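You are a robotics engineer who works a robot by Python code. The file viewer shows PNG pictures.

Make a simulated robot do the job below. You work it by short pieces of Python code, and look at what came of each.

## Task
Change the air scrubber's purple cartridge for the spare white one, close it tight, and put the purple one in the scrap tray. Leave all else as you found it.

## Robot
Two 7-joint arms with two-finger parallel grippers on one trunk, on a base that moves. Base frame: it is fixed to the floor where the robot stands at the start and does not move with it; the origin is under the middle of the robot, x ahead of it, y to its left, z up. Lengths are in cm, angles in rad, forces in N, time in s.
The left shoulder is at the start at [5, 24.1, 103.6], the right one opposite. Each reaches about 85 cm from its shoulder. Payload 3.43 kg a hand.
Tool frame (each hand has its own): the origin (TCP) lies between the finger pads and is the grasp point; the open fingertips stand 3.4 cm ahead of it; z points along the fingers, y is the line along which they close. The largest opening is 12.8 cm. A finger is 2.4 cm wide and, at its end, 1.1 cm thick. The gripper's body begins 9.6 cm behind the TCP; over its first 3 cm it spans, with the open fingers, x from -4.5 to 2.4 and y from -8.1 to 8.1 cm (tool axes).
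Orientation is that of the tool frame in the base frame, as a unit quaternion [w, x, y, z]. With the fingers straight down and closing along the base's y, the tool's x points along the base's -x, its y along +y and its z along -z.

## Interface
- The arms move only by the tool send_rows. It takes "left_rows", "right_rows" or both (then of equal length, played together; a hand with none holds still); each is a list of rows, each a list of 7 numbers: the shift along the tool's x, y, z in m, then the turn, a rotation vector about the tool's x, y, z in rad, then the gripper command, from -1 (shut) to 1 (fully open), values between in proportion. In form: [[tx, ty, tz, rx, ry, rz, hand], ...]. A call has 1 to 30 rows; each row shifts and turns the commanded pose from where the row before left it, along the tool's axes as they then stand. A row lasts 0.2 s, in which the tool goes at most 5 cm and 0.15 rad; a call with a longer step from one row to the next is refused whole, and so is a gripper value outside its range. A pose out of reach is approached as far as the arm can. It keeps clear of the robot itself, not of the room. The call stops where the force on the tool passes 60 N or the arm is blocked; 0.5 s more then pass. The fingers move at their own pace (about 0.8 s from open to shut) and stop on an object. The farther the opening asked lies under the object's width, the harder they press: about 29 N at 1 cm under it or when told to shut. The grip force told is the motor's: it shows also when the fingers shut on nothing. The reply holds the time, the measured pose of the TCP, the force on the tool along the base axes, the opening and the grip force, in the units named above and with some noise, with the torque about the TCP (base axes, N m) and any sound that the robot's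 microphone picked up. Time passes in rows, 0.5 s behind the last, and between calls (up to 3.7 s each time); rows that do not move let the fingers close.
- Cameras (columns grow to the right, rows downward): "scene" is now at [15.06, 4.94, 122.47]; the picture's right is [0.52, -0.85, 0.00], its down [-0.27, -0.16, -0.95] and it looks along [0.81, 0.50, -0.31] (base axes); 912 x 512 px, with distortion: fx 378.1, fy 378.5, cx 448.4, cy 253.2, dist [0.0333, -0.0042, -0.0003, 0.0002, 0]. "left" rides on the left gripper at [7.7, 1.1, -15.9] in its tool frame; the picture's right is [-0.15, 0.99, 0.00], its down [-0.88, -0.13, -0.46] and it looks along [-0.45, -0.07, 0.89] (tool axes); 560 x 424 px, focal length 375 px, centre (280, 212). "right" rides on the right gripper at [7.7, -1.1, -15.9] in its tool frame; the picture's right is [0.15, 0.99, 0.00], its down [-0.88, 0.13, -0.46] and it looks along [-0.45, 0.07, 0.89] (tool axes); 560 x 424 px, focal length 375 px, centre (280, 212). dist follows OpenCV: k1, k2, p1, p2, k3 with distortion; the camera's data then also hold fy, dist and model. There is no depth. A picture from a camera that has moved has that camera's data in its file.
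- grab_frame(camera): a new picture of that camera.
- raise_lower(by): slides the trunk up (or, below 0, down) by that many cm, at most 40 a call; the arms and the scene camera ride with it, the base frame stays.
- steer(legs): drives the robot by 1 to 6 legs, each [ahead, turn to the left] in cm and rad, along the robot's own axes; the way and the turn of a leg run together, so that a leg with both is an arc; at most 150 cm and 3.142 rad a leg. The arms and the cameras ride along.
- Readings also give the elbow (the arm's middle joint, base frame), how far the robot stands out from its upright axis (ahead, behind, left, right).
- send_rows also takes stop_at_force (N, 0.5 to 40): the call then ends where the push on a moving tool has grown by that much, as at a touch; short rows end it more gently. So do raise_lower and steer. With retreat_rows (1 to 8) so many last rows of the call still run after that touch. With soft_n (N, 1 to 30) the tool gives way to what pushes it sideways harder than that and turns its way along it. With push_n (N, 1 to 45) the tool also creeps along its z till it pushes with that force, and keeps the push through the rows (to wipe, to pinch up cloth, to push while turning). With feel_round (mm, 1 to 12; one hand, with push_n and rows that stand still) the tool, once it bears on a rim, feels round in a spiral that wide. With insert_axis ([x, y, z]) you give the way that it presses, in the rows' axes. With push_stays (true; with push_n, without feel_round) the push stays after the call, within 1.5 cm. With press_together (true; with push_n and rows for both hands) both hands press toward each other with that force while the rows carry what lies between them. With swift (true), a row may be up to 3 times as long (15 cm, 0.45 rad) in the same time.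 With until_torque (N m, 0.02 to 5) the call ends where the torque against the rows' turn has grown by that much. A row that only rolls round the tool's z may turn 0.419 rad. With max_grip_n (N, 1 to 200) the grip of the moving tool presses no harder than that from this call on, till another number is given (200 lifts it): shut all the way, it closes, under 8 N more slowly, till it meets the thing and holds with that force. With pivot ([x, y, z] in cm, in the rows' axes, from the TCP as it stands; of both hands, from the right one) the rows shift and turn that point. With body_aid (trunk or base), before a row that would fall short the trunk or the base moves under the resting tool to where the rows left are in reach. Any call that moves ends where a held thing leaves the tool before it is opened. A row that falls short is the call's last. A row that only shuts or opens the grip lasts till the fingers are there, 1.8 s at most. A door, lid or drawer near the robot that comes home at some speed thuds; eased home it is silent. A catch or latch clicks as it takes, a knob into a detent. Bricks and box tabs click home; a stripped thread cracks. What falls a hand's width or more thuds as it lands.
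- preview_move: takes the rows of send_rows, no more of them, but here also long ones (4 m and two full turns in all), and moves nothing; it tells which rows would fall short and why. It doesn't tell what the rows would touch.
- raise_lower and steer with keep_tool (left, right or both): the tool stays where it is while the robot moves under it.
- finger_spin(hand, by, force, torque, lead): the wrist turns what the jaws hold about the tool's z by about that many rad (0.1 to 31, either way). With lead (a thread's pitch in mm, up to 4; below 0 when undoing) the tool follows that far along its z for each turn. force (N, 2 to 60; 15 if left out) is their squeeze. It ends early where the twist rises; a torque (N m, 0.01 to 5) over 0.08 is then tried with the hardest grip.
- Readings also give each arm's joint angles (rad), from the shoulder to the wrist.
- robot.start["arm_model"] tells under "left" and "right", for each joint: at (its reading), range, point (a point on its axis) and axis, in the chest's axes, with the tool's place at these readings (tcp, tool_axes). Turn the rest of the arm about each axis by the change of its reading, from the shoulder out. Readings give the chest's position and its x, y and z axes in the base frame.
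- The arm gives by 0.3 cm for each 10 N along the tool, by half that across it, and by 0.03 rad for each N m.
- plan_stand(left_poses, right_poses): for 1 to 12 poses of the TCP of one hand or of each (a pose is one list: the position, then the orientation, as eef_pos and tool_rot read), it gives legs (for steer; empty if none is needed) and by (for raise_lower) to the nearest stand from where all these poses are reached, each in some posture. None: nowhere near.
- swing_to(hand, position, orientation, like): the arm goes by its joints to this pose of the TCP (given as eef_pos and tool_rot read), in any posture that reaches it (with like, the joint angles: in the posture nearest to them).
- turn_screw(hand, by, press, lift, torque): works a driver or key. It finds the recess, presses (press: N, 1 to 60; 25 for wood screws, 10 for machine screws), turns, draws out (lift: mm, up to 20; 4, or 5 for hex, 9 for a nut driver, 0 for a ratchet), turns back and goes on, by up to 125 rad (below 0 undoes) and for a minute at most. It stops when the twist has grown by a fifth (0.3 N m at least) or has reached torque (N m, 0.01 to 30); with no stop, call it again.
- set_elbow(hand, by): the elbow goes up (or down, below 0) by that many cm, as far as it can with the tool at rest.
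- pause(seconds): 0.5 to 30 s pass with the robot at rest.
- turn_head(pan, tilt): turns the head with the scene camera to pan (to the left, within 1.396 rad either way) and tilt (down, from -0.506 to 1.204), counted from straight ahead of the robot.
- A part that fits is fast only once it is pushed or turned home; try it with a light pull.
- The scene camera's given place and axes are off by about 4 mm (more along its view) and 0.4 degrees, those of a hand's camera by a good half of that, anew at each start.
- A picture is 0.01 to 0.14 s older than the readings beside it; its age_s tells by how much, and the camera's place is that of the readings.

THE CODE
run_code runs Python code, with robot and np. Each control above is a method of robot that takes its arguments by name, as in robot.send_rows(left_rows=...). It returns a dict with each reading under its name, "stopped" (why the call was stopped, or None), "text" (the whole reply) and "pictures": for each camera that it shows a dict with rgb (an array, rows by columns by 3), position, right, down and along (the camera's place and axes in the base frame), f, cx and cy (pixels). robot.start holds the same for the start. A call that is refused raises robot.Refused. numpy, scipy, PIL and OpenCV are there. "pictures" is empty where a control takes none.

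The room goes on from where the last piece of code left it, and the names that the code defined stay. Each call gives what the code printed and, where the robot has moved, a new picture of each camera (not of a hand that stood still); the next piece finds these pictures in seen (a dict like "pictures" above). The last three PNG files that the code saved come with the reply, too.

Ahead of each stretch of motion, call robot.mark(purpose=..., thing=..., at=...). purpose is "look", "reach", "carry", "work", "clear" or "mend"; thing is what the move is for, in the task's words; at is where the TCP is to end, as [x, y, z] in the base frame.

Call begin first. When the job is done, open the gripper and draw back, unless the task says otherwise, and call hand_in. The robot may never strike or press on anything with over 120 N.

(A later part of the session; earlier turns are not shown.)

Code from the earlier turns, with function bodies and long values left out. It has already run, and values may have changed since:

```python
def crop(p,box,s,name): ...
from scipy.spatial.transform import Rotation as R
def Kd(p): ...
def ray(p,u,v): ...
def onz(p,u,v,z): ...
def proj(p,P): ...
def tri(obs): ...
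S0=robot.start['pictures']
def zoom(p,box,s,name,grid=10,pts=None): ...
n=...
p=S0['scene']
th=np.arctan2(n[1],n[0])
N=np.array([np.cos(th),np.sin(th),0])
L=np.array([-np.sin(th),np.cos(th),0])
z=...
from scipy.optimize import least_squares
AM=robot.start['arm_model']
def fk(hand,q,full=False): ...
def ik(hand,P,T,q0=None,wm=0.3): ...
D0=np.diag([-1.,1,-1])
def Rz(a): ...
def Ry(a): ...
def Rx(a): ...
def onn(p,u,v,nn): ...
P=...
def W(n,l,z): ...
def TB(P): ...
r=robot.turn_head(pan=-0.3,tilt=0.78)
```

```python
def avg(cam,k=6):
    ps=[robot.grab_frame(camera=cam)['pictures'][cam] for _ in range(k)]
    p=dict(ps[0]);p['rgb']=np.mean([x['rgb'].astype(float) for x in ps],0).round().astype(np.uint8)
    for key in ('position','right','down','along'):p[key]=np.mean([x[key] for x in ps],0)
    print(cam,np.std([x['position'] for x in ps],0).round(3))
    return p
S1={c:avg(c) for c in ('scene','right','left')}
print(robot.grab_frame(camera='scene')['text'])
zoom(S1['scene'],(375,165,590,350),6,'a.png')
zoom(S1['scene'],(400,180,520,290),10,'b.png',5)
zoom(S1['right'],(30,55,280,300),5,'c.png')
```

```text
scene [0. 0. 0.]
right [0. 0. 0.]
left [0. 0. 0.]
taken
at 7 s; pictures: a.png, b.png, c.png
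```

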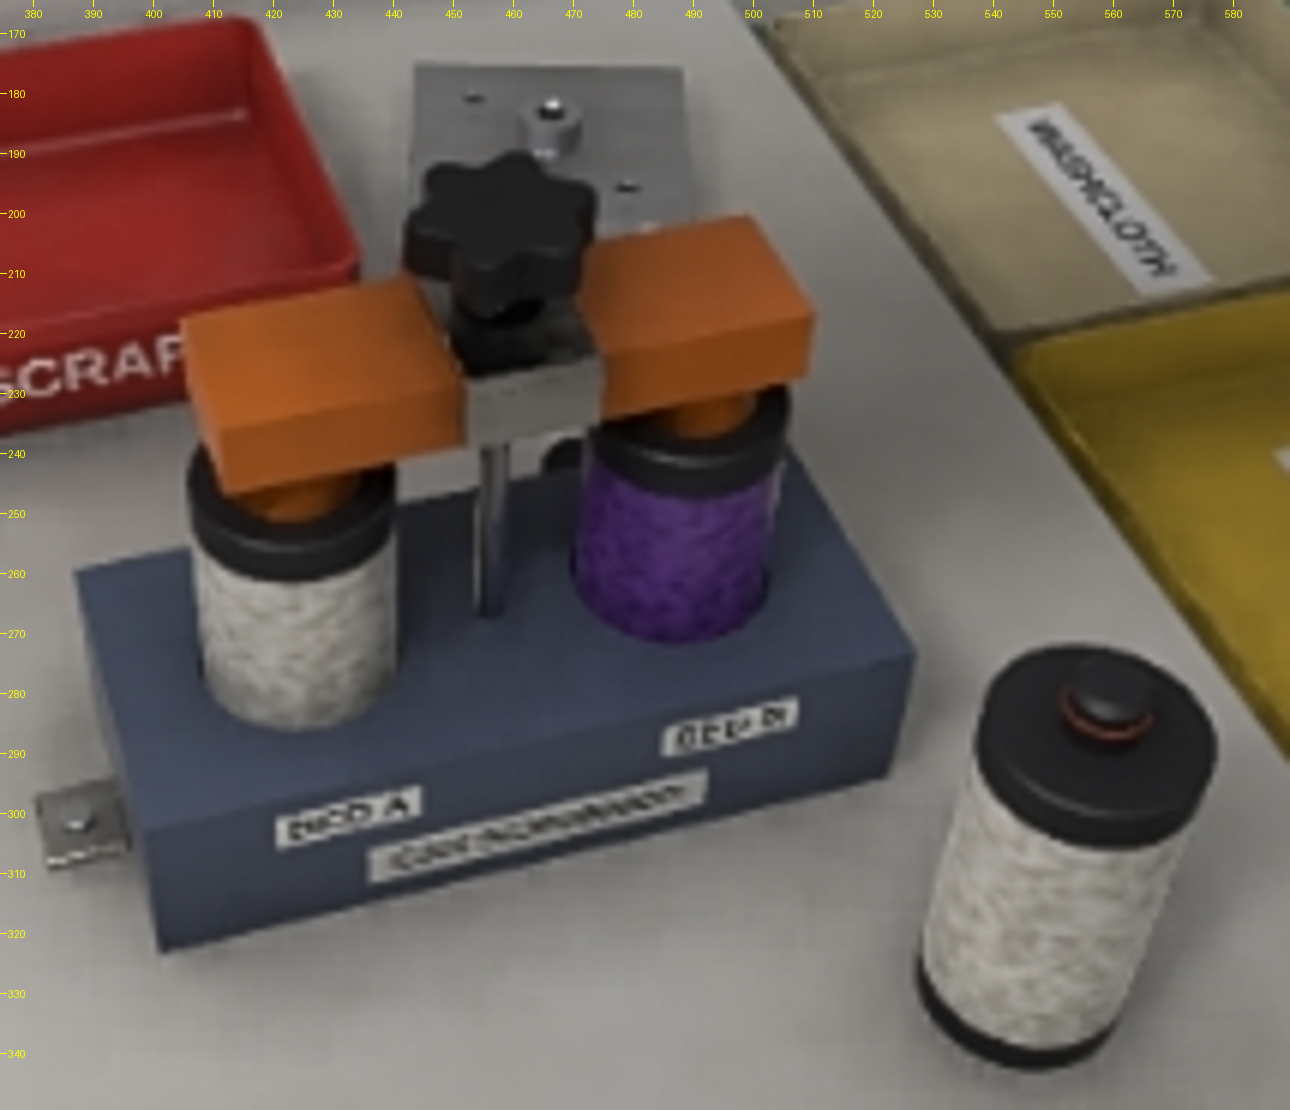

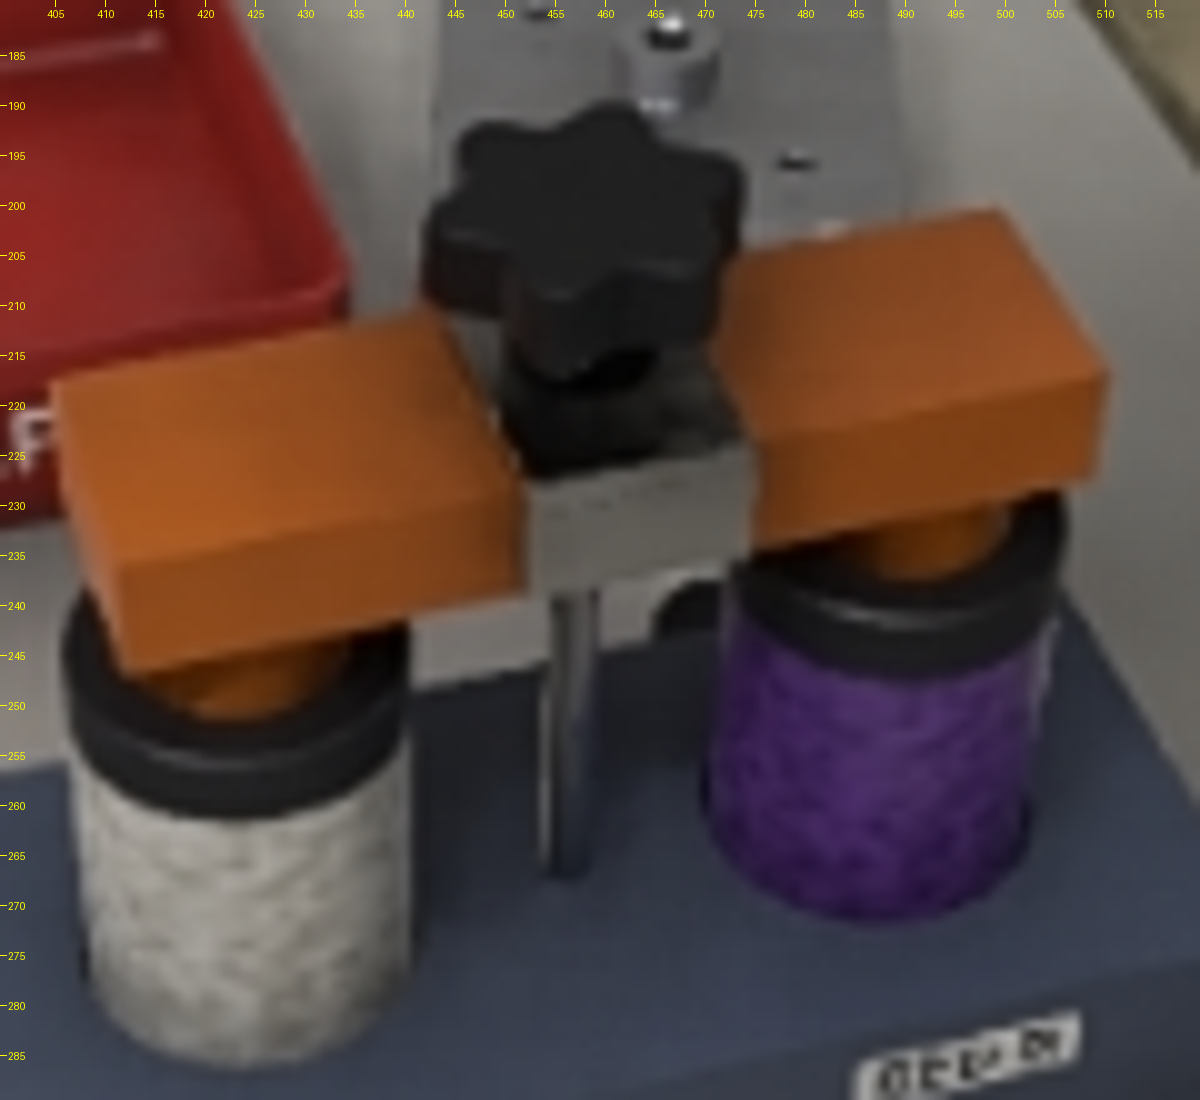

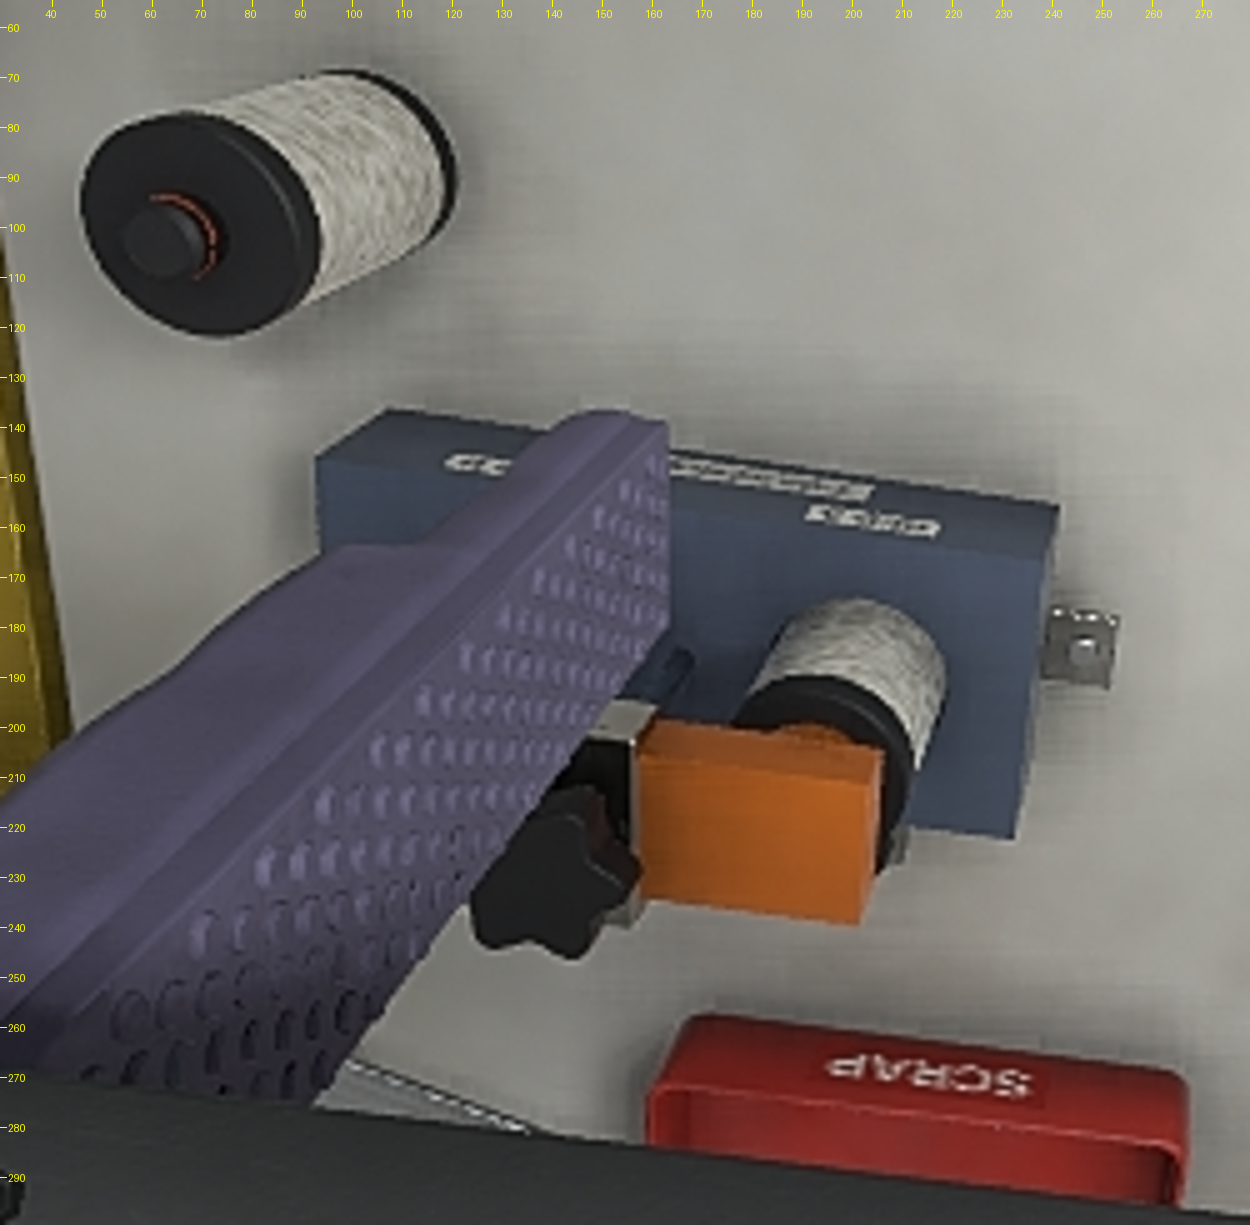

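```python
V={'s1':S1['scene'],'r1':S1['right']}
OB={'s1':dict(bbFL=(401.2,323.3),btFL=(398.3,303.2),btBL=(387.0,259.8),btFR=(527.2,272.5),bbFR=(522.5,293.8),scr=(387.8,301.2),nip=(559.7,278.7),dtBL=(404.5,217.7),dtFL=(411.3,236.0),dbFL=(412.2,246.8),dtBR=(499.5,200.2),dtFR=(510.5,216.5),dbFR=(509,227.3),stFL=(452.3,227.9),stFR=(475.1,223.8),nut=(458,199.5)),
'r1':dict(bbFL=(241.5,155.7),btFL=(238.9,166.5),btBL=(232.3,222.3),btFR=(92.5,146.3),bbFR=(107.1,136.3),scr=(246.5,184.5),nip=(61.5,102.7),dtBL=(201.5,239.5),dtFL=(203.9,211.1),dbFL=(205.9,203.7),stFL=(156.3,202.5),nut=(139.1,231.7))}
for k in OB['r1']:
    X,e=tri([(V[v],*OB[v][k]) for v in OB]);print(k,TB(X).round(2),e)
zn=102.4
for u,v in [(460.8,189.6),(472.5,195.3),(470.3,205.8),(454.5,209),(442.2,203.3),(446.3,192.5)]:
    P=TB(onz(V['s1'],u,v,zn));C=TB(onz(V['s1'],458,199.3,zn));d=P-C;print(P.round(2),np.hypot(*d[:2]).round(2),np.degrees(np.arctan2(d[1],d[0])).round(0))
print(TB(r['right_eef_pos']),TB(r['chest position']))
```

```text
bbFL [ 92.94 -11.92  84.99] [array([ 1.7, -0.5]), array([1.7, 0.2])]
btFL [ 92.82 -11.89  89.99] [array([ 1.5, -0.4]), array([1.6, 0.2])]
btBL [101.95 -11.9   89.77] [array([ 1.6, -0.4]), array([1.7, 0.2])]
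btFR [ 92.98 -31.78  90.07] [array([ 1.7, -0.6]), array([2.2, 0.4])]
bbFR [ 93.08 -31.87  84.88] [array([ 1.9, -0.6]), array([2.4, 0.4])]
scr [ 97.4  -10.67  85.29] [array([ 1.3, -0.3]), array([1.3, 0.2])]
nip [ 86.   -32.07  96.14] [array([ 2.1, -0.7]), array([2.9, 0.6])]
dtBL [ 99.51 -14.95  99.48] [array([ 1.5, -0.4]), array([1.7, 0.2])]
dtFL [ 95.37 -14.94  99.68] [array([ 1.1, -0.3]), array([1.3, 0.2])]
dbFL [ 95.3  -14.97  97.84] [array([ 1.5, -0.4]), array([1.7, 0.2])]
stFL [ 94.81 -20.34 100.23] [array([ 1.5, -0.5]), array([1.9, 0.2])]
nut [ 97.79 -21.85 102.26] [array([ 0.3, -0.1]), array([0.4, 0. ])]
[ 99.62 -22.79 102.4 ] 2.22 -27.0
[ 97.94 -23.88 102.4 ] 2.14 -82.0
[ 95.87 -22.86 102.4 ] 2.09 -148.0
[ 95.81 -20.72 102.4 ] 2.11 150.0
[ 97.41 -19.54 102.4 ] 2.24 96.0
[ 99.54 -20.71 102.4 ] 2.17 29.0
[ 81.43876637  -7.93474212 123.48      ] [ 44.30666956  -6.7697587  117.54      ]
at 7 s; pictures: none, as the robot has not moved
```

```python
RT=Rz(th)
cur=r;grip=1.0
def q2m(q):return R.from_quat([q[1],q[2],q[3],q[0]]).as_matrix()
def pose(rr=None):
    rr=rr or cur
    return RT.T@np.array(rr['right_eef_pos']),RT.T@q2m(rr['right_tool_rot'])
def O(yaw,pitch=0):return Ry(-pitch)@Rz(np.radians(yaw))@D0
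def G(w):return float(np.clip(w/6.4-1,-1,1))
def torows(P0,T0,seq):
    rows=[]
    for P,T,g in seq:
        rows.append([*(T0.T@(P-P0)/100),*R.from_matrix(T0.T@T).as_rotvec(),g]);P0,T0=P,T
    return [[float(x) for x in a] for a in rows]
def path(pts,T1=None,w=None,v=4.0,blend=3.0,rot=(0,1),gr=(0,1),nmin=2,start=None):
    P0,T0=start or pose();T1=T0 if T1 is None else T1
    pts=[P0]+[np.array(x,float) for x in pts]
    dense=[pts[0]]
    for i in range(1,len(pts)-1):
        a,b,c=pts[i-1:i+2];la=np.linalg.norm(a-b);lc=np.linalg.norm(c-b)
        A=b+(a-b)/la*min(blend,la/2);C=b+(c-b)/lc*min(blend,lc/2)
        for t in np.linspace(0,1,12):dense.append((1-t)**2*A+2*t*(1-t)*b+t*t*C)
    dense.append(pts[-1]);dense=np.array(dense)
    s=np.r_[0,np.cumsum(np.linalg.norm(np.diff(dense,axis=0),axis=1))]+np.arange(len(dense))*1e-9
    rv=R.from_matrix(T0.T@T1).as_rotvec();g1=grip if w is None else G(w)
    for n_ in range(nmin,31):
        t=np.arange(1,n_+1)/n_;a=0.22
        f=np.where(t<a,t*t/(2*a),np.where(t>1-a,1-a-(1-t)**2/(2*a),t-a/2))/(1-a)
        seq=[(np.array([np.interp(x*s[-1],s,dense[:,k]) for k in range(3)]),T0@R.from_rotvec(rv*np.clip((x-rot[0])/(rot[1]-rot[0]),0,1)).as_matrix(),grip+(g1-grip)*np.clip((x-gr[0])/(gr[1]-gr[0]),0,1)) for x in f]
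        rows=torows(P0,T0,seq);A=np.array(rows)
        if np.linalg.norm(A[:,:3],axis=1).max()<=v/100 and np.linalg.norm(A[:,3:6],axis=1).max()<=0.147:break
    return rows
def show(rr=None):
    rr=rr or cur;P,T=pose(rr);E=R.from_matrix(T@D0.T).as_euler('zyx',degrees=True)
    print('t',rr['t'],'P',P.round(2),'yaw,tilt',E.round(1),'F',(RT.T@np.array(rr['right_wrist_force'])).round(1),'M',(RT.T@np.array(rr['right_moment'])).round(2),'w',rr['right_grip_width'],'gf',rr['right_grasp_force'],'q',np.round(rr['right_joint angles'],2),'stop:',rr['stopped'])
    known=set(robot.start.keys())
    for ln in rr['text'].split('\n'):
        if ln.split(':')[0] not in known:print('   >',ln)
def send(rows,**kw):
    global cur,grip
    cur=robot.send_rows(right_rows=rows,**kw);grip=rows[-1][6];show();return cur
def mark(pu,thing,P):robot.mark(purpose=pu,thing=thing,at=[float(x) for x in W(*P).round(1)])
rows=path([(97.4,-21.8,109.5)],O(-90),w=6.5)
print(len(rows),robot.preview_move(right_rows=rows)['text'])
mark('reach','star nut',(97.4,-21.8,104.2))
send(rows)
V['s2']=avg('scene');V['r2']=avg('right');TP={'r1':pose(r),'s1':pose(r),'r2':pose(),'s2':pose()}
zoom(V['r2'],(130,20,450,320),4,'a.png')
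zoom(V['s2'],(390,90,530,290),6,'b.png')
```

```text
14 every row is in reach
t 10.5 P [ 97.51 -21.78 109.56] yaw,tilt [-90.   -0.3   0. ] F [ 0.1 -0.6 -0.4] M [-0.02  0.03  0.06] w 6.62 gf 0.1 q [ 2.08  0.44 -1.89  1.3  -1.12  1.61 -0.77] stop: None
   > right joints allow a turn about the tool's z of: [4.014, -2.269]
scene [0. 0. 0.]
right [0. 0. 0.]
at 10 s; pictures: scene, right, a.png, b.png
```

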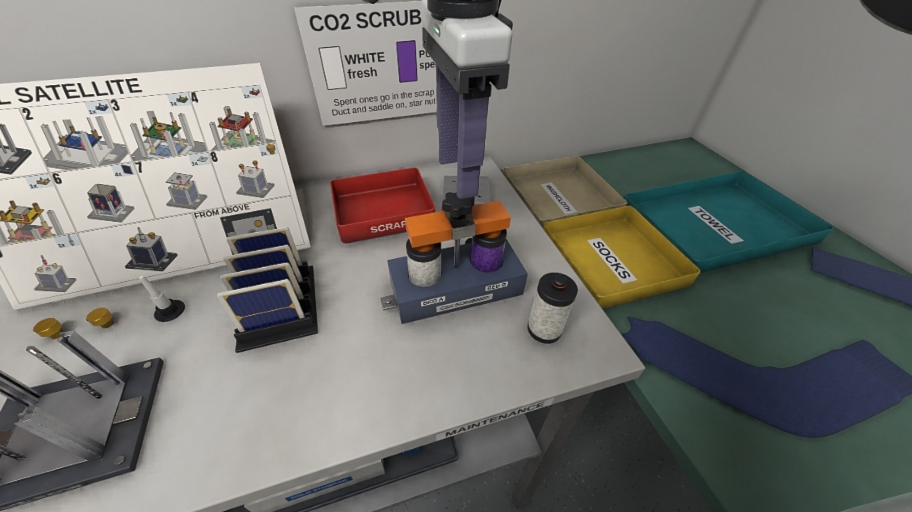

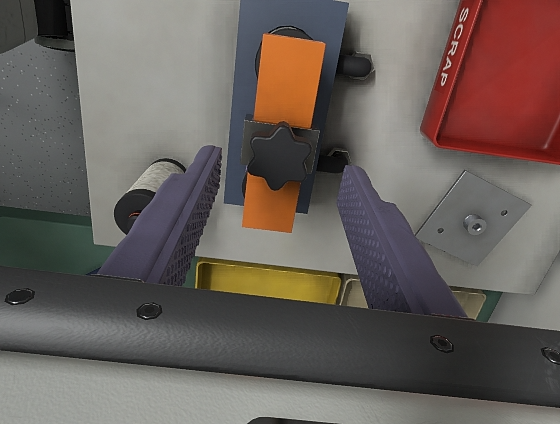

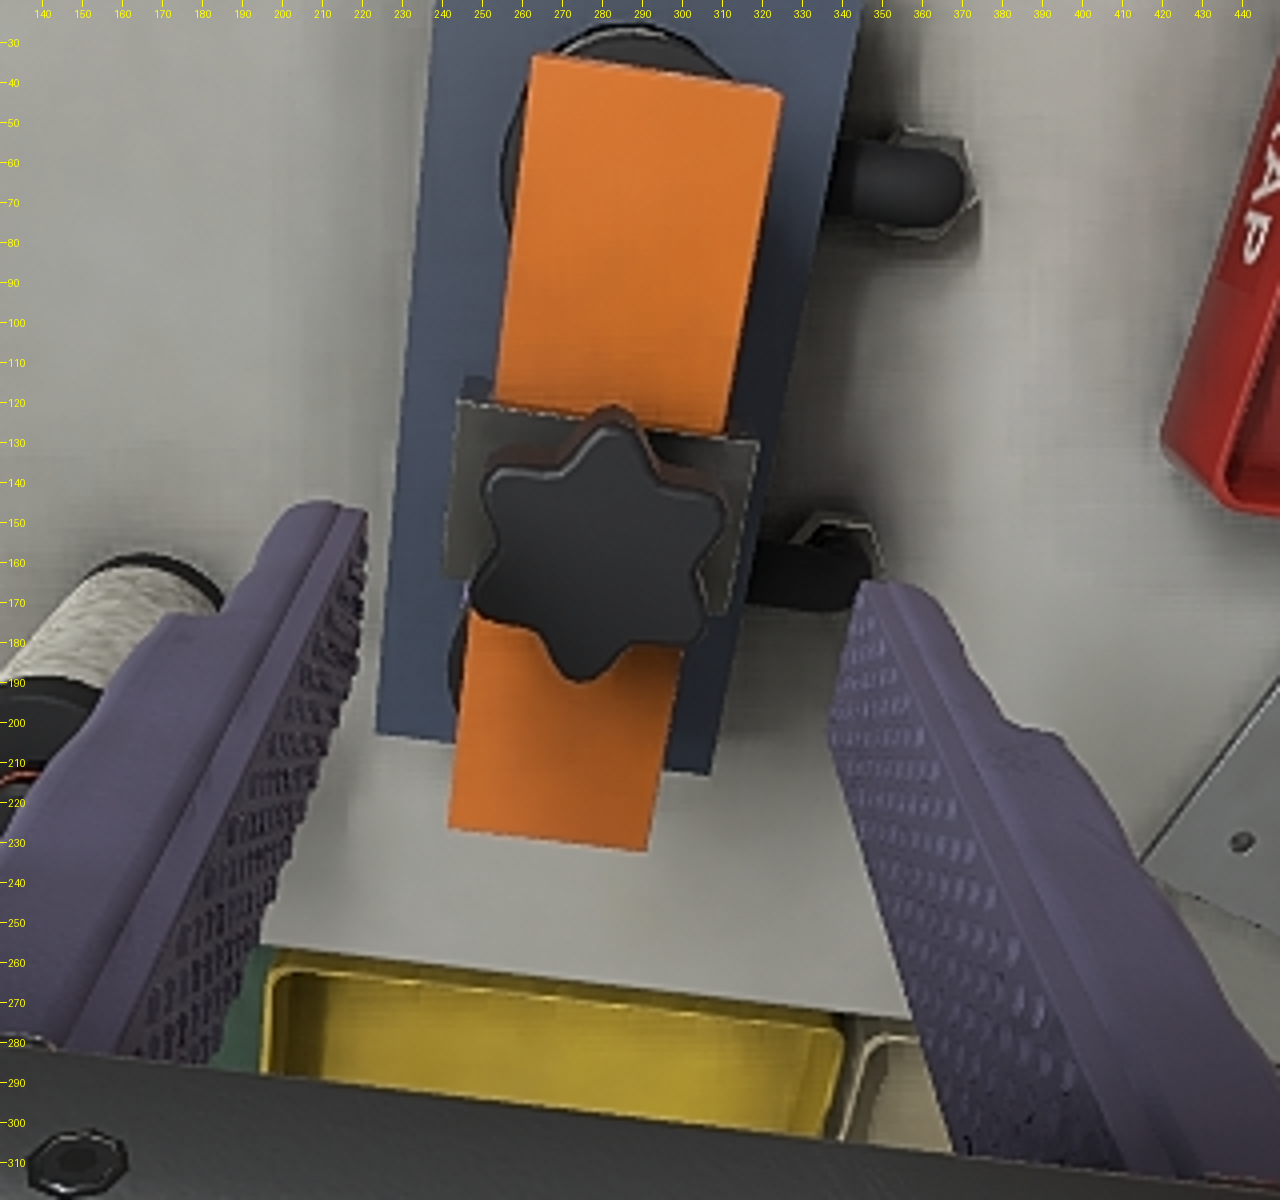

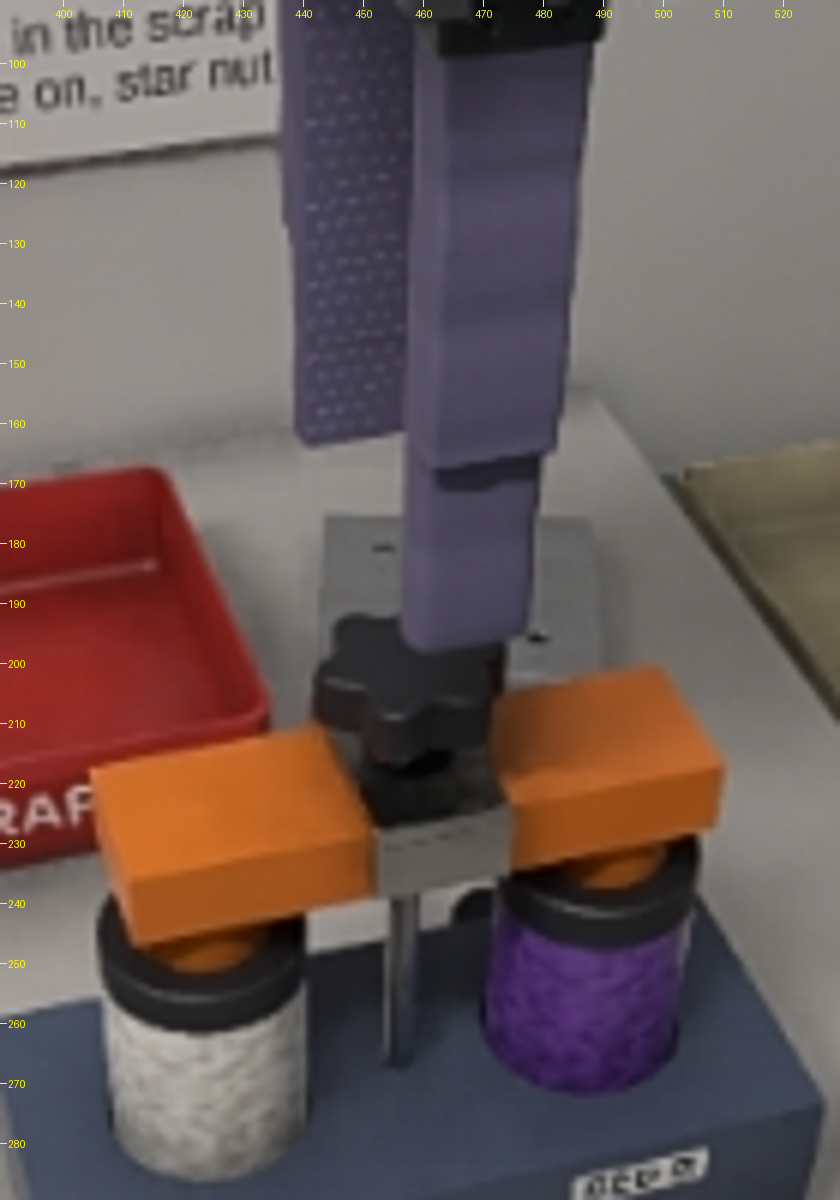

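```python
OB['r2']=dict(dtFL=(262.75,32.75),dtBL=(325.5,42.0),dtFR=(241.25,226.25),dtBR=(291.25,232.5),btFR=(223.5,203.0),btBR=(307.25,213.5),stFL=(244,119.5),stBL=(319.25,129.75),nut=(278.75,158.75),h2=(440,230))
OB['s1']['h2']=(479,195.7)
V['s0']=S0['scene']
OB['s0']=dict(bbFL=(485.1,304.3),btFL=(485.1,284.7),btBL=(481.5,270),dtFL=(499.2,240.1),dbFL=(498.9,247.1),dtFR=(563.7,240.1),dbFR=(562.3,247.1))
def corr(p,c):
    M=np.array([p['right'],p['down'],p['along']]).T
    u,_,vt=np.linalg.svd(M);M=u@vt
    q=dict(p);q['position']=RT.T@(np.array(p['position'])+M@c[:3]);M2=RT.T@M@R.from_rotvec(c[3:]).as_matrix()
    q['right'],q['down'],q['along']=M2.T;return q
GN=['n','l','yaw','z0','zb','bw','bl','zd0','zd1','dw','dl','zs','sw','sl','zn']
g0=np.array([97.4,-21.9,0,85,90,4.5,10,97.8,99.6,2.1,7,100.2,2.6,1.5,102.3])
def model(g):
    d=dict(zip(GN,g));out={}
    for pre,z,w,l in [('bb','z0','bw','bl'),('bt','zb','bw','bl'),('db','zd0','dw','dl'),('dt','zd1','dw','dl'),('st','zs','sw','sl')]:
        for a,sa in (('F',-1),('B',1)):
            for b,sb in (('L',1),('R',-1)):
                out[pre+a+b]=np.array([d['n'],d['l'],d[z]])+Rz(d['yaw'])@[sa*d[w],sb*d[l],0]
    out['nut']=np.array([d['n'],d['l'],d['zn']]);return out
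def BA(verbose=True):
    global CS,CR,GM,FP
    m0=model(g0);free=sorted({k for v in OB for k in OB[v] if k not in m0 and sum(k in OB[u] for u in OB)>1})
    X0=[TB(tri([(V[v],*OB[v][k]) for v in OB if k in OB[v]])[0]) for k in free]
    vs=list(OB)
    def f(x,rep=False):
        cs,cr,g=x[:6],x[6:12],x[12:27];m=model(g);m.update({k:x[27+3*i:30+3*i] for i,k in enumerate(free)})
        e=x[27+3*len(free):].reshape(-1,6)
        res=[cs/[.3,.3,.5,.005,.005,.005],cr/[.17,.17,.3,.003,.003,.003]]
        for j,v in enumerate(vs):
            p=corr(V[v],(cs if v[0]=='s' else cr)+e[j]);ks=[k for k in OB[v] if k in m]
            d=proj(p,[m[k] for k in ks])-np.array([OB[v][k] for k in ks]);res.append(d.ravel()/0.4)
            res.append(e[j]/([.3,.3,.3,.003,.003,.003] if v=='s0' else [.02,.02,.02,.0006,.0006,.0006]))
            if rep:print(v,'rms',np.sqrt((d**2).mean()).round(2),{k:a.round(1).tolist() for k,a in zip(ks,d) if np.abs(a).max()>0.9})
        return np.concatenate(res)
    s=least_squares(f,np.r_[np.zeros(12),g0,np.ravel(X0),np.zeros(6*len(vs))],x_scale='jac')
    x=s.x;sd=np.sqrt(np.diag(np.linalg.pinv(s.jac.T@s.jac)))
    CS,CR=x[:6],x[6:12];GM=dict(zip(GN,x[12:27]));FP={k:x[27+3*i:30+3*i] for i,k in enumerate(free)}
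    f(x,True);print('CS',CS.round(4),'CR',CR.round(4))
    print({k:(round(float(a),3),round(float(b),2)) for k,a,b in zip(GN,x[12:27],sd[12:27])});print({k:a.round(2).tolist() for k,a in FP.items()})
BA()
def C(v):return corr(V[v],CS if v[0]=='s' else CR)
def tips(v,w):
    P,T=TP[v];return [P+T@[sx*1.2,sy*(w/2+t),3.4] for sx in(-1,1) for sy in (-1,1) for t in (0,1.1)]
zoom(V['r2'],(180,120,400,230),6,'a.png',pts=proj(C('r2'),tips('r2',6.62)))
zoom(V['s2'],(425,140,500,215),12,'b.png',pts=proj(C('s2'),tips('s2',6.62)))
zoom(V['s1'],(160,100,480,210),4,'c.png',pts=proj(C('s1'),tips('s1',12.82)))
```

```text
s1 rms 0.21 {}
r1 rms 0.66 {'nut': [-2.6, -1.2]}
r2 rms 0.22 {}
s0 rms 0.4 {}
CS [ 0.1219 -0.0241 -0.1115  0.0043  0.0065 -0.004 ] CR [-0.1677 -0.0783  0.0263 -0.0012  0.0008  0.0009]
{'n': (97.288, 0.08), 'l': (-22.1, 0.05), 'yaw': (0.008, 0.0), 'z0': (85.438, 0.3), 'zb': (90.302, 0.28), 'bw': (4.454, 0.03), 'bl': (9.918, 0.05), 'zd0': (98.095, 0.26), 'zd1': (99.918, 0.25), 'dw': (1.984, 0.02), 'dl': (6.938, 0.04), 'zs': (100.454, 0.25), 'sw': (2.564, 0.02), 'sl': (1.569, 0.02), 'zn': (102.842, 0.24)}
{'h2': [118.97, -34.03, 86.11], 'nip': [85.85, -32.21, 96.56], 'scr': [97.28, -11.0, 85.62]}
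at 10 s; pictures: a.png, b.png, c.png
```

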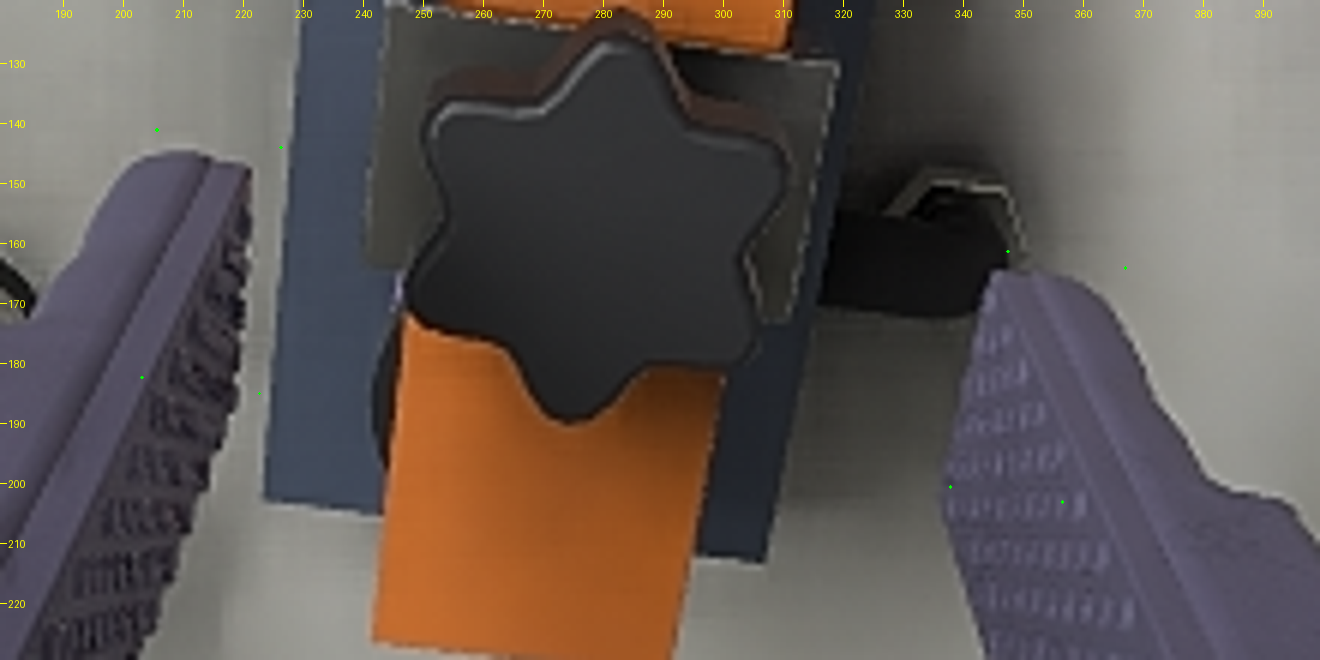

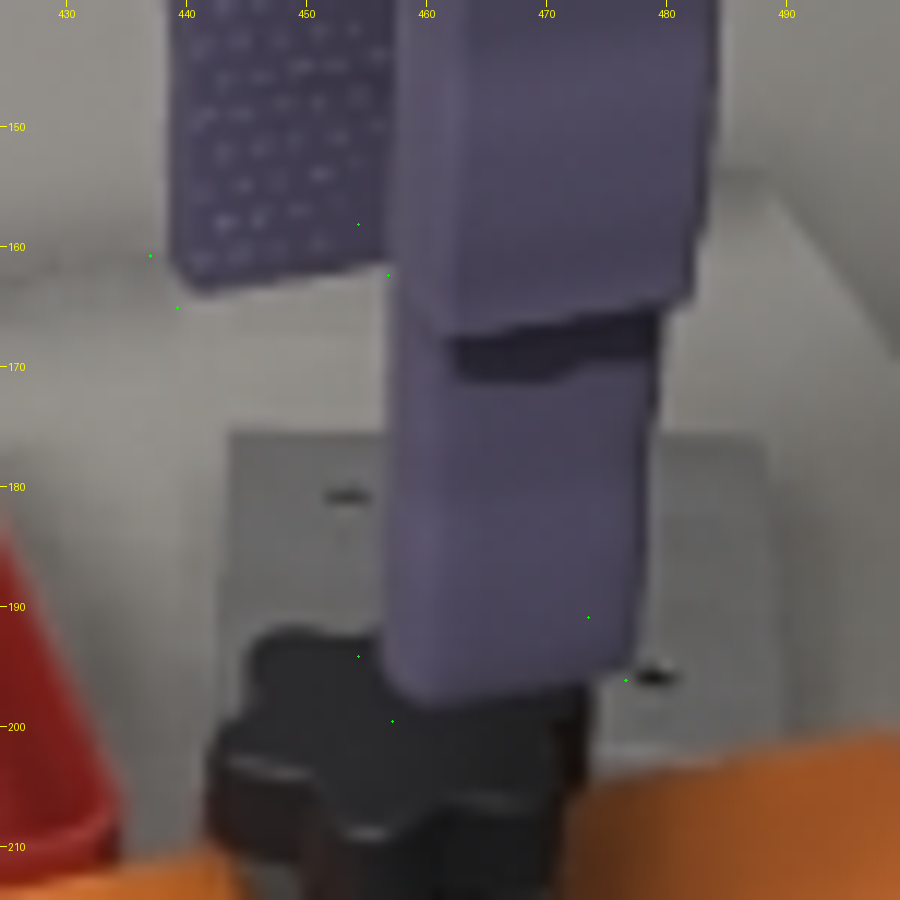

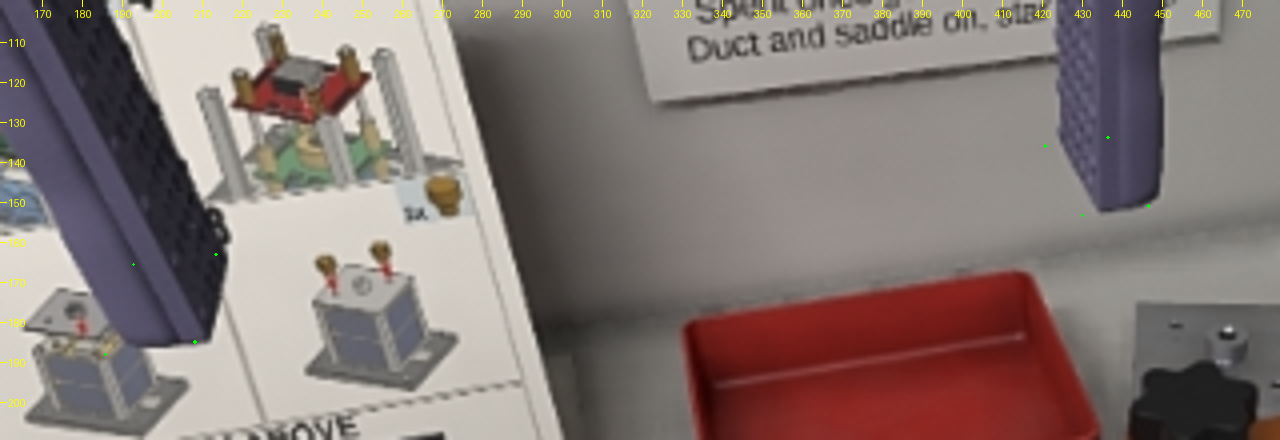

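```python
OB['r1'].pop('nut')
TOB={'r2':[((1.1,-3.31,3.3),(221.3,146.5)),((1.1,3.31,3.3),(345.3,164.0))],
'r1':[((1.1,-6.41,3.3),(162.8,138.5)),((1.1,6.41,3.3),(400,172))],
's1':[((1.15,-6.41,3.35),(434,152.5)),((1.15,6.41,3.35),(211,185))],
's2':[((1.15,-4.41,3.35),(458.7,198.5)),((-1.15,-4.41,3.35),(477.3,195.5)),((1.15,3.31,3.35),(440.3,164.3))]}
OB['s2']={k:OB['s1'][k] for k in ('dtFL','dtFR','btFR')}
def BA(sp=0.03):
    global CS,CR,GM,FP,EV
    m0=model(g0);free=sorted({k for v in OB for k in OB[v] if k not in m0 and sum(k in OB[u] for u in OB)>1})
    X0=[TB(tri([(V[v],*OB[v][k]) for v in OB if k in OB[v]])[0]) for k in free]
    vs=list(OB)
    def f(x,rep=False):
        cs,cr,g=x[:6],x[6:12],x[12:27];m=model(g);m.update({k:x[27+3*i:30+3*i] for i,k in enumerate(free)})
        e=x[27+3*len(free):].reshape(-1,6)
        res=[cs/[.3,.3,.5,.005,.005,.005],cr/[.17,.17,.3,.003,.003,.003]]
        for j,v in enumerate(vs):
            c=cs if v[0]=='s' else cr
            p=corr(V[v],c+e[j]);ks=[k for k in OB[v] if k in m]
            d=proj(p,[m[k] for k in ks])-np.array([OB[v][k] for k in ks]);res.append(d.ravel()/0.4)
            res.append(e[j]/([.3,.3,.3,.003,.003,.003] if v=='s0' else [sp,sp,sp,.001,.001,.001]))
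            if rep:print(v,'rms',np.sqrt((d**2).mean()).round(2),{k:a.round(1).tolist() for k,a in zip(ks,d) if np.abs(a).max()>0.9},e[j].round(3))
            if v in TOB:
                P,T=TP[v];d=proj(corr(V[v],c),[P+T@a for a,b in TOB[v]])-np.array([b for a,b in TOB[v]]);res.append((d/[0.8,1.5]).ravel())
                if rep:print('   tips',d.round(1).tolist())
        return np.concatenate(res)
    s=least_squares(f,np.r_[np.zeros(12),g0,np.ravel(X0),np.zeros(6*len(vs))],x_scale='jac')
    x=s.x;sd=np.sqrt(np.diag(np.linalg.pinv(s.jac.T@s.jac)))
    CS,CR=x[:6],x[6:12];GM=dict(zip(GN,x[12:27]));FP={k:x[27+3*i:30+3*i] for i,k in enumerate(free)};EV=dict(zip(vs,x[27+3*len(free):].reshape(-1,6)))
    f(x,True);print('CS',CS.round(4),'CR',CR.round(4))
    print({k:(round(float(a),3),round(float(b),2)) for k,a,b in zip(GN,x[12:27],sd[12:27])});print({k:a.round(2).tolist() for k,a in FP.items()})
for v in ('r1','r2'):
    P,T=TP[v];p=corr(V[v],np.zeros(6));print((T.T@(p['position']-P)).round(3),(T.T@p['along']).round(4),(T.T@p['right']).round(4))
BA()
```

```text
[  7.549  -1.284 -16.033] [-0.4523  0.0658  0.8894] [0.1465 0.9892 0.0013]
[  7.47   -1.219 -16.094] [-0.4525  0.0685  0.8891] [ 0.1478  0.989  -0.001 ]
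s1 rms 0.21 {} [ 0.013 -0.     0.     0.     0.001 -0.   ]
   tips [[-1.2, -0.2], [0.2, -1.0]]
r1 rms 0.26 {} [-0.014  0.022 -0.004 -0.001 -0.001 -0.   ]
   tips [[1.4, 1.1], [1.1, 1.2]]
r2 rms 0.15 {} [-0.003 -0.029 -0.006  0.001 -0.     0.   ]
   tips [[0.0, -0.8], [-1.8, -0.8]]
s0 rms 0.38 {} [ 0.071 -0.082  0.02  -0.     0.    -0.   ]
s2 rms 0.11 {} [ 0.006  0.011 -0.001 -0.001  0.    -0.   ]
   tips [[-0.1, -0.0], [-0.1, -0.3], [0.0, -0.4]]
CS [-0.1568 -0.1131 -0.1424  0.0004  0.0101 -0.0029] CR [ 1.216e-01 -4.000e-02  1.414e-01 -1.000e-04 -2.100e-03 -0.000e+00]
{'n': (97.501, 0.05), 'l': (-22.143, 0.05), 'yaw': (0.006, 0.0), 'z0': (84.987, 0.16), 'zb': (89.89, 0.14), 'bw': (4.478, 0.02), 'bl': (10.0, 0.03), 'zd0': (97.76, 0.12), 'zd1': (99.602, 0.11), 'dw': (1.997, 0.01), 'dl': (7.003, 0.02), 'zs': (100.159, 0.11), 'sw': (2.579, 0.02), 'sl': (1.591, 0.02), 'zn': (102.606, 0.11)}
{'h2': [119.38, -34.24, 85.5], 'nip': [86.03, -32.33, 96.15], 'scr': [97.54, -10.95, 85.12]}
at 10 s; pictures: none, as the robot has not moved
```

```python
AX=np.array([97.5,-22.13])
rows=path([(*AX,104.2)],O(-90),w=5.2,v=2.5)
send(rows)
def hold(g,k=1):return [[0,0,0,0,0,0,g]]*k
send(hold(-1),max_grip_n=15)
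V['r3']=avg('right',3);TP['r3']=pose()
zoom(V['r3'],(190,110,380,270),5,'a.png',pts=proj(C('r3'),[(*AX,102.6),(*pose()[0][:2],102.6)]))
```

```text
t 11.6 P [ 97.41 -22.16 104.09] yaw,tilt [-90.   -0.1   0.1] F [0.7 0.  0. ] M [-0.    0.04  0.03] w 5.2 gf 0.0 q [ 2.01  0.47 -1.94  1.38 -1.16  1.5  -0.74] stop: None
   > right joints allow a turn about the tool's z of: [4.014, -2.269]
t 12.7 P [ 97.36 -22.17 104.07] yaw,tilt [-90.   0.  -0.] F [-0.3  0.1  0.4] M [-0.02  0.01  0.01] w 3.92 gf 13.7 q [ 2.01  0.47 -1.94  1.38 -1.16  1.5  -0.74] stop: None
   > left_mean force: [0.02, -0.12, -0.3]
   > right_mean force: [-0.12, -0.16, 0.11]
   > right joints allow a turn about the tool's z of: [4.014, -2.269]
right [0. 0. 0.]
at 13 s; pictures: scene, right, a.png
```

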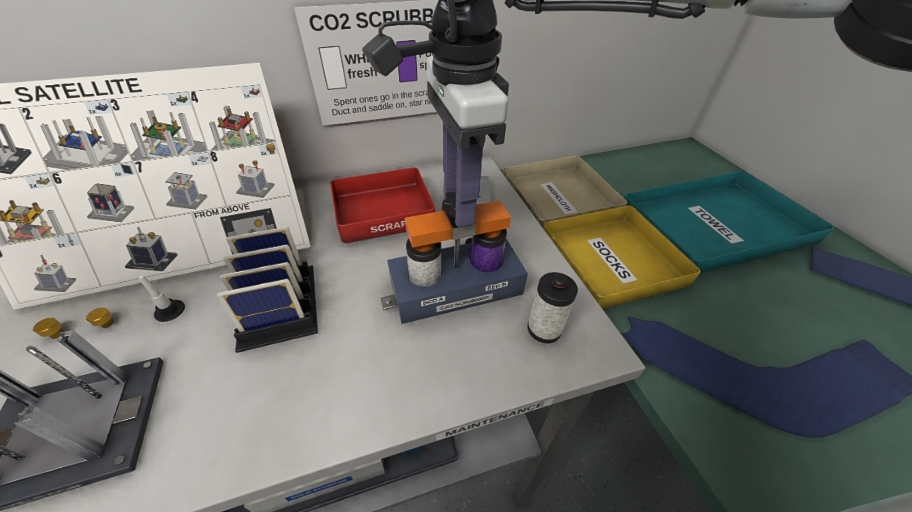

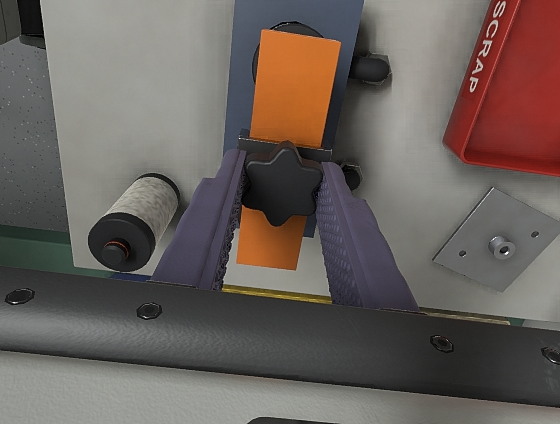

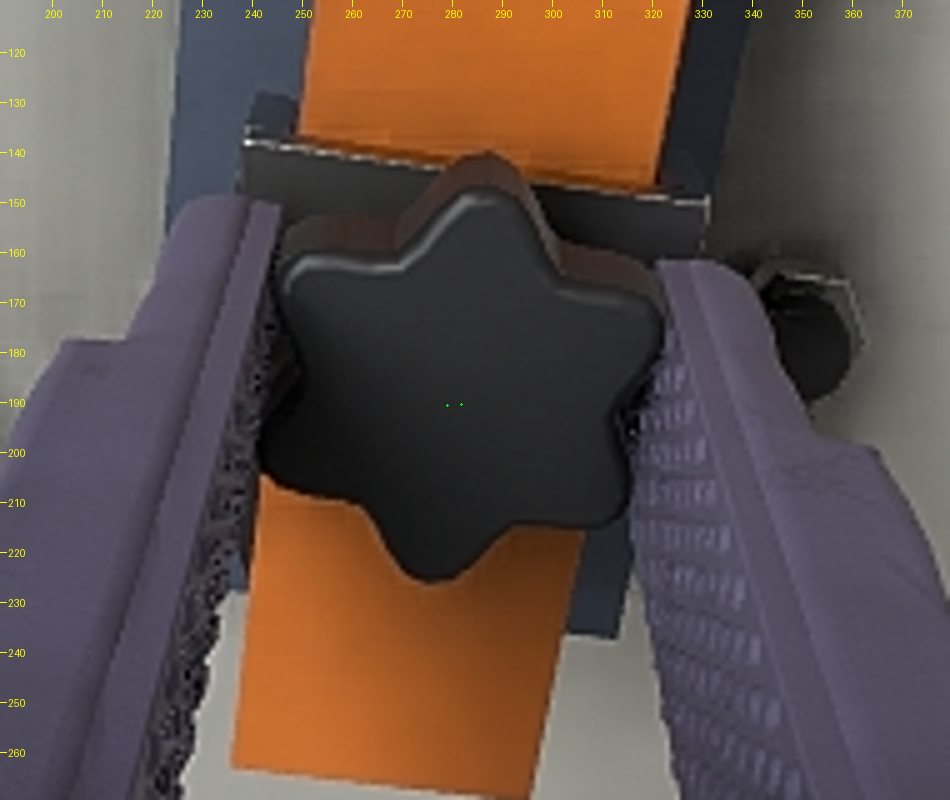

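```python
CAL=[]
def campose(p):
    q=corr(p,np.zeros(6));return q['position'],np.array([q['right'],q['down'],q['along']]).T
def addcal(p,PT):
    c,M=campose(p);P,T=PT;CAL.append((T.T@(c-P),T.T@M))
for v in ('r1','r2','r3'):addcal(V[v],TP[v])
addcal(S0['right'],pose(robot.start))
def fine(p=None):
    p=p or robot.grab_frame(camera='right')['pictures']['right']
    c,M=campose(p);t=np.mean([a for a,b in CAL],0);Rm=R.from_matrix([b for a,b in CAL]).mean().as_matrix()
    T=M@Rm.T;return c-T@t,T
def after():
    p=robot.grab_frame(camera='right')['pictures']['right'];addcal(p,pose());show();P,T=fine(p)
    print('   fine',P.round(2),R.from_matrix(T@D0.T).as_euler('zyx',degrees=True).round(1))
def send(rows,**kw):
    global cur,grip
    cur=robot.send_rows(right_rows=rows,**kw);grip=rows[-1][6];after();return cur
mark('work','star nut',(*AX,104.2))
send([[0,0,0,0,0,0,-1]]+[[0,0,0,0,0,-0.06,-1]]*2,max_grip_n=200)
print(np.round([a for a,b in CAL],2))
```

```text
t 13.6 P [ 97.37 -22.16 104.07] yaw,tilt [-83.3   0.   -0. ] F [-0.8 -1.7 -0.6] M [ 0.04 -0.01 -0.11] w 3.89 gf 28.3 q [ 2.    0.47 -1.93  1.38 -1.17  1.51 -0.86] stop: None
   > right joints allow a turn about the tool's z of: [4.014, -2.094]
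   fine [ 97.46 -22.09 104.02] [-83.4   0.1  -0. ]
[[  7.55  -1.28 -16.03]
 [  7.47  -1.22 -16.09]
 [  7.68  -1.18 -16.11]
 [  7.64  -1.1  -16.24]
 [  7.67  -1.04 -16.06]]
at 14 s; pictures: scene, right
```

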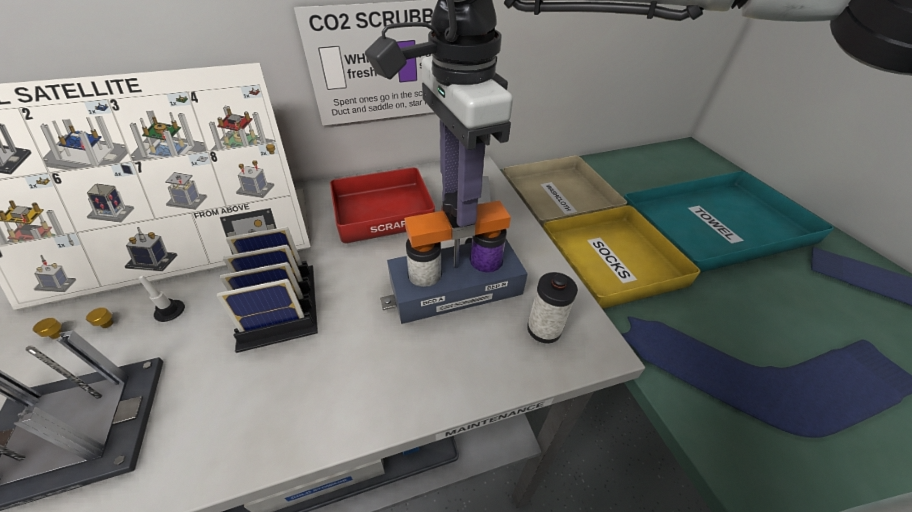

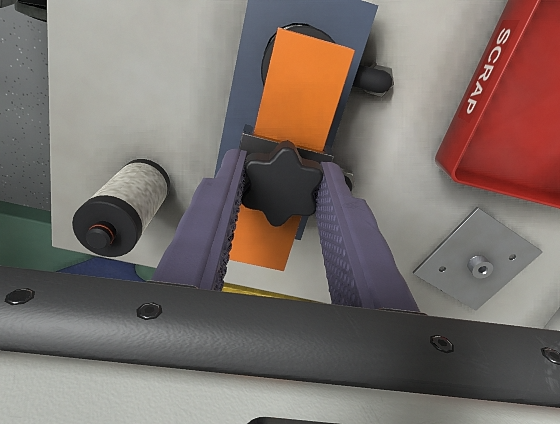

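```python
cur=robot.finger_spin(hand='right',by=-14,force=20,torque=0.8,lead=-1.5)
after()
V['s4']=avg('scene',3);V['r4']=avg('right',3)
zoom(V['s4'],(400,160,520,280),8,'a.png')
zoom(V['r4'],(190,110,380,270),5,'b.png')
```

```text
t 45.7 P [ 97.39 -22.14 104.49] yaw,tilt [-0.6 -0.6  0.1] F [-0.   0.1  0.8] M [0.07 0.03 0.01] w 6.02 gf 0.0 q [ 1.68  0.5  -1.4   1.38 -1.53  1.8  -2.23] stop: None
   > left_mean force: [0.07, -0.1, 0.11]
   > right_mean force: [-0.33, 1.08, -2.1]
   > fingers rolled: -13.998
   > strokes: 6
   fine [ 97.33 -22.17 104.55] [-0.6 -0.6  0.1]
scene [0. 0. 0.]
right [0. 0. 0.]
at 46 s; pictures: scene, right, a.png, b.png
```

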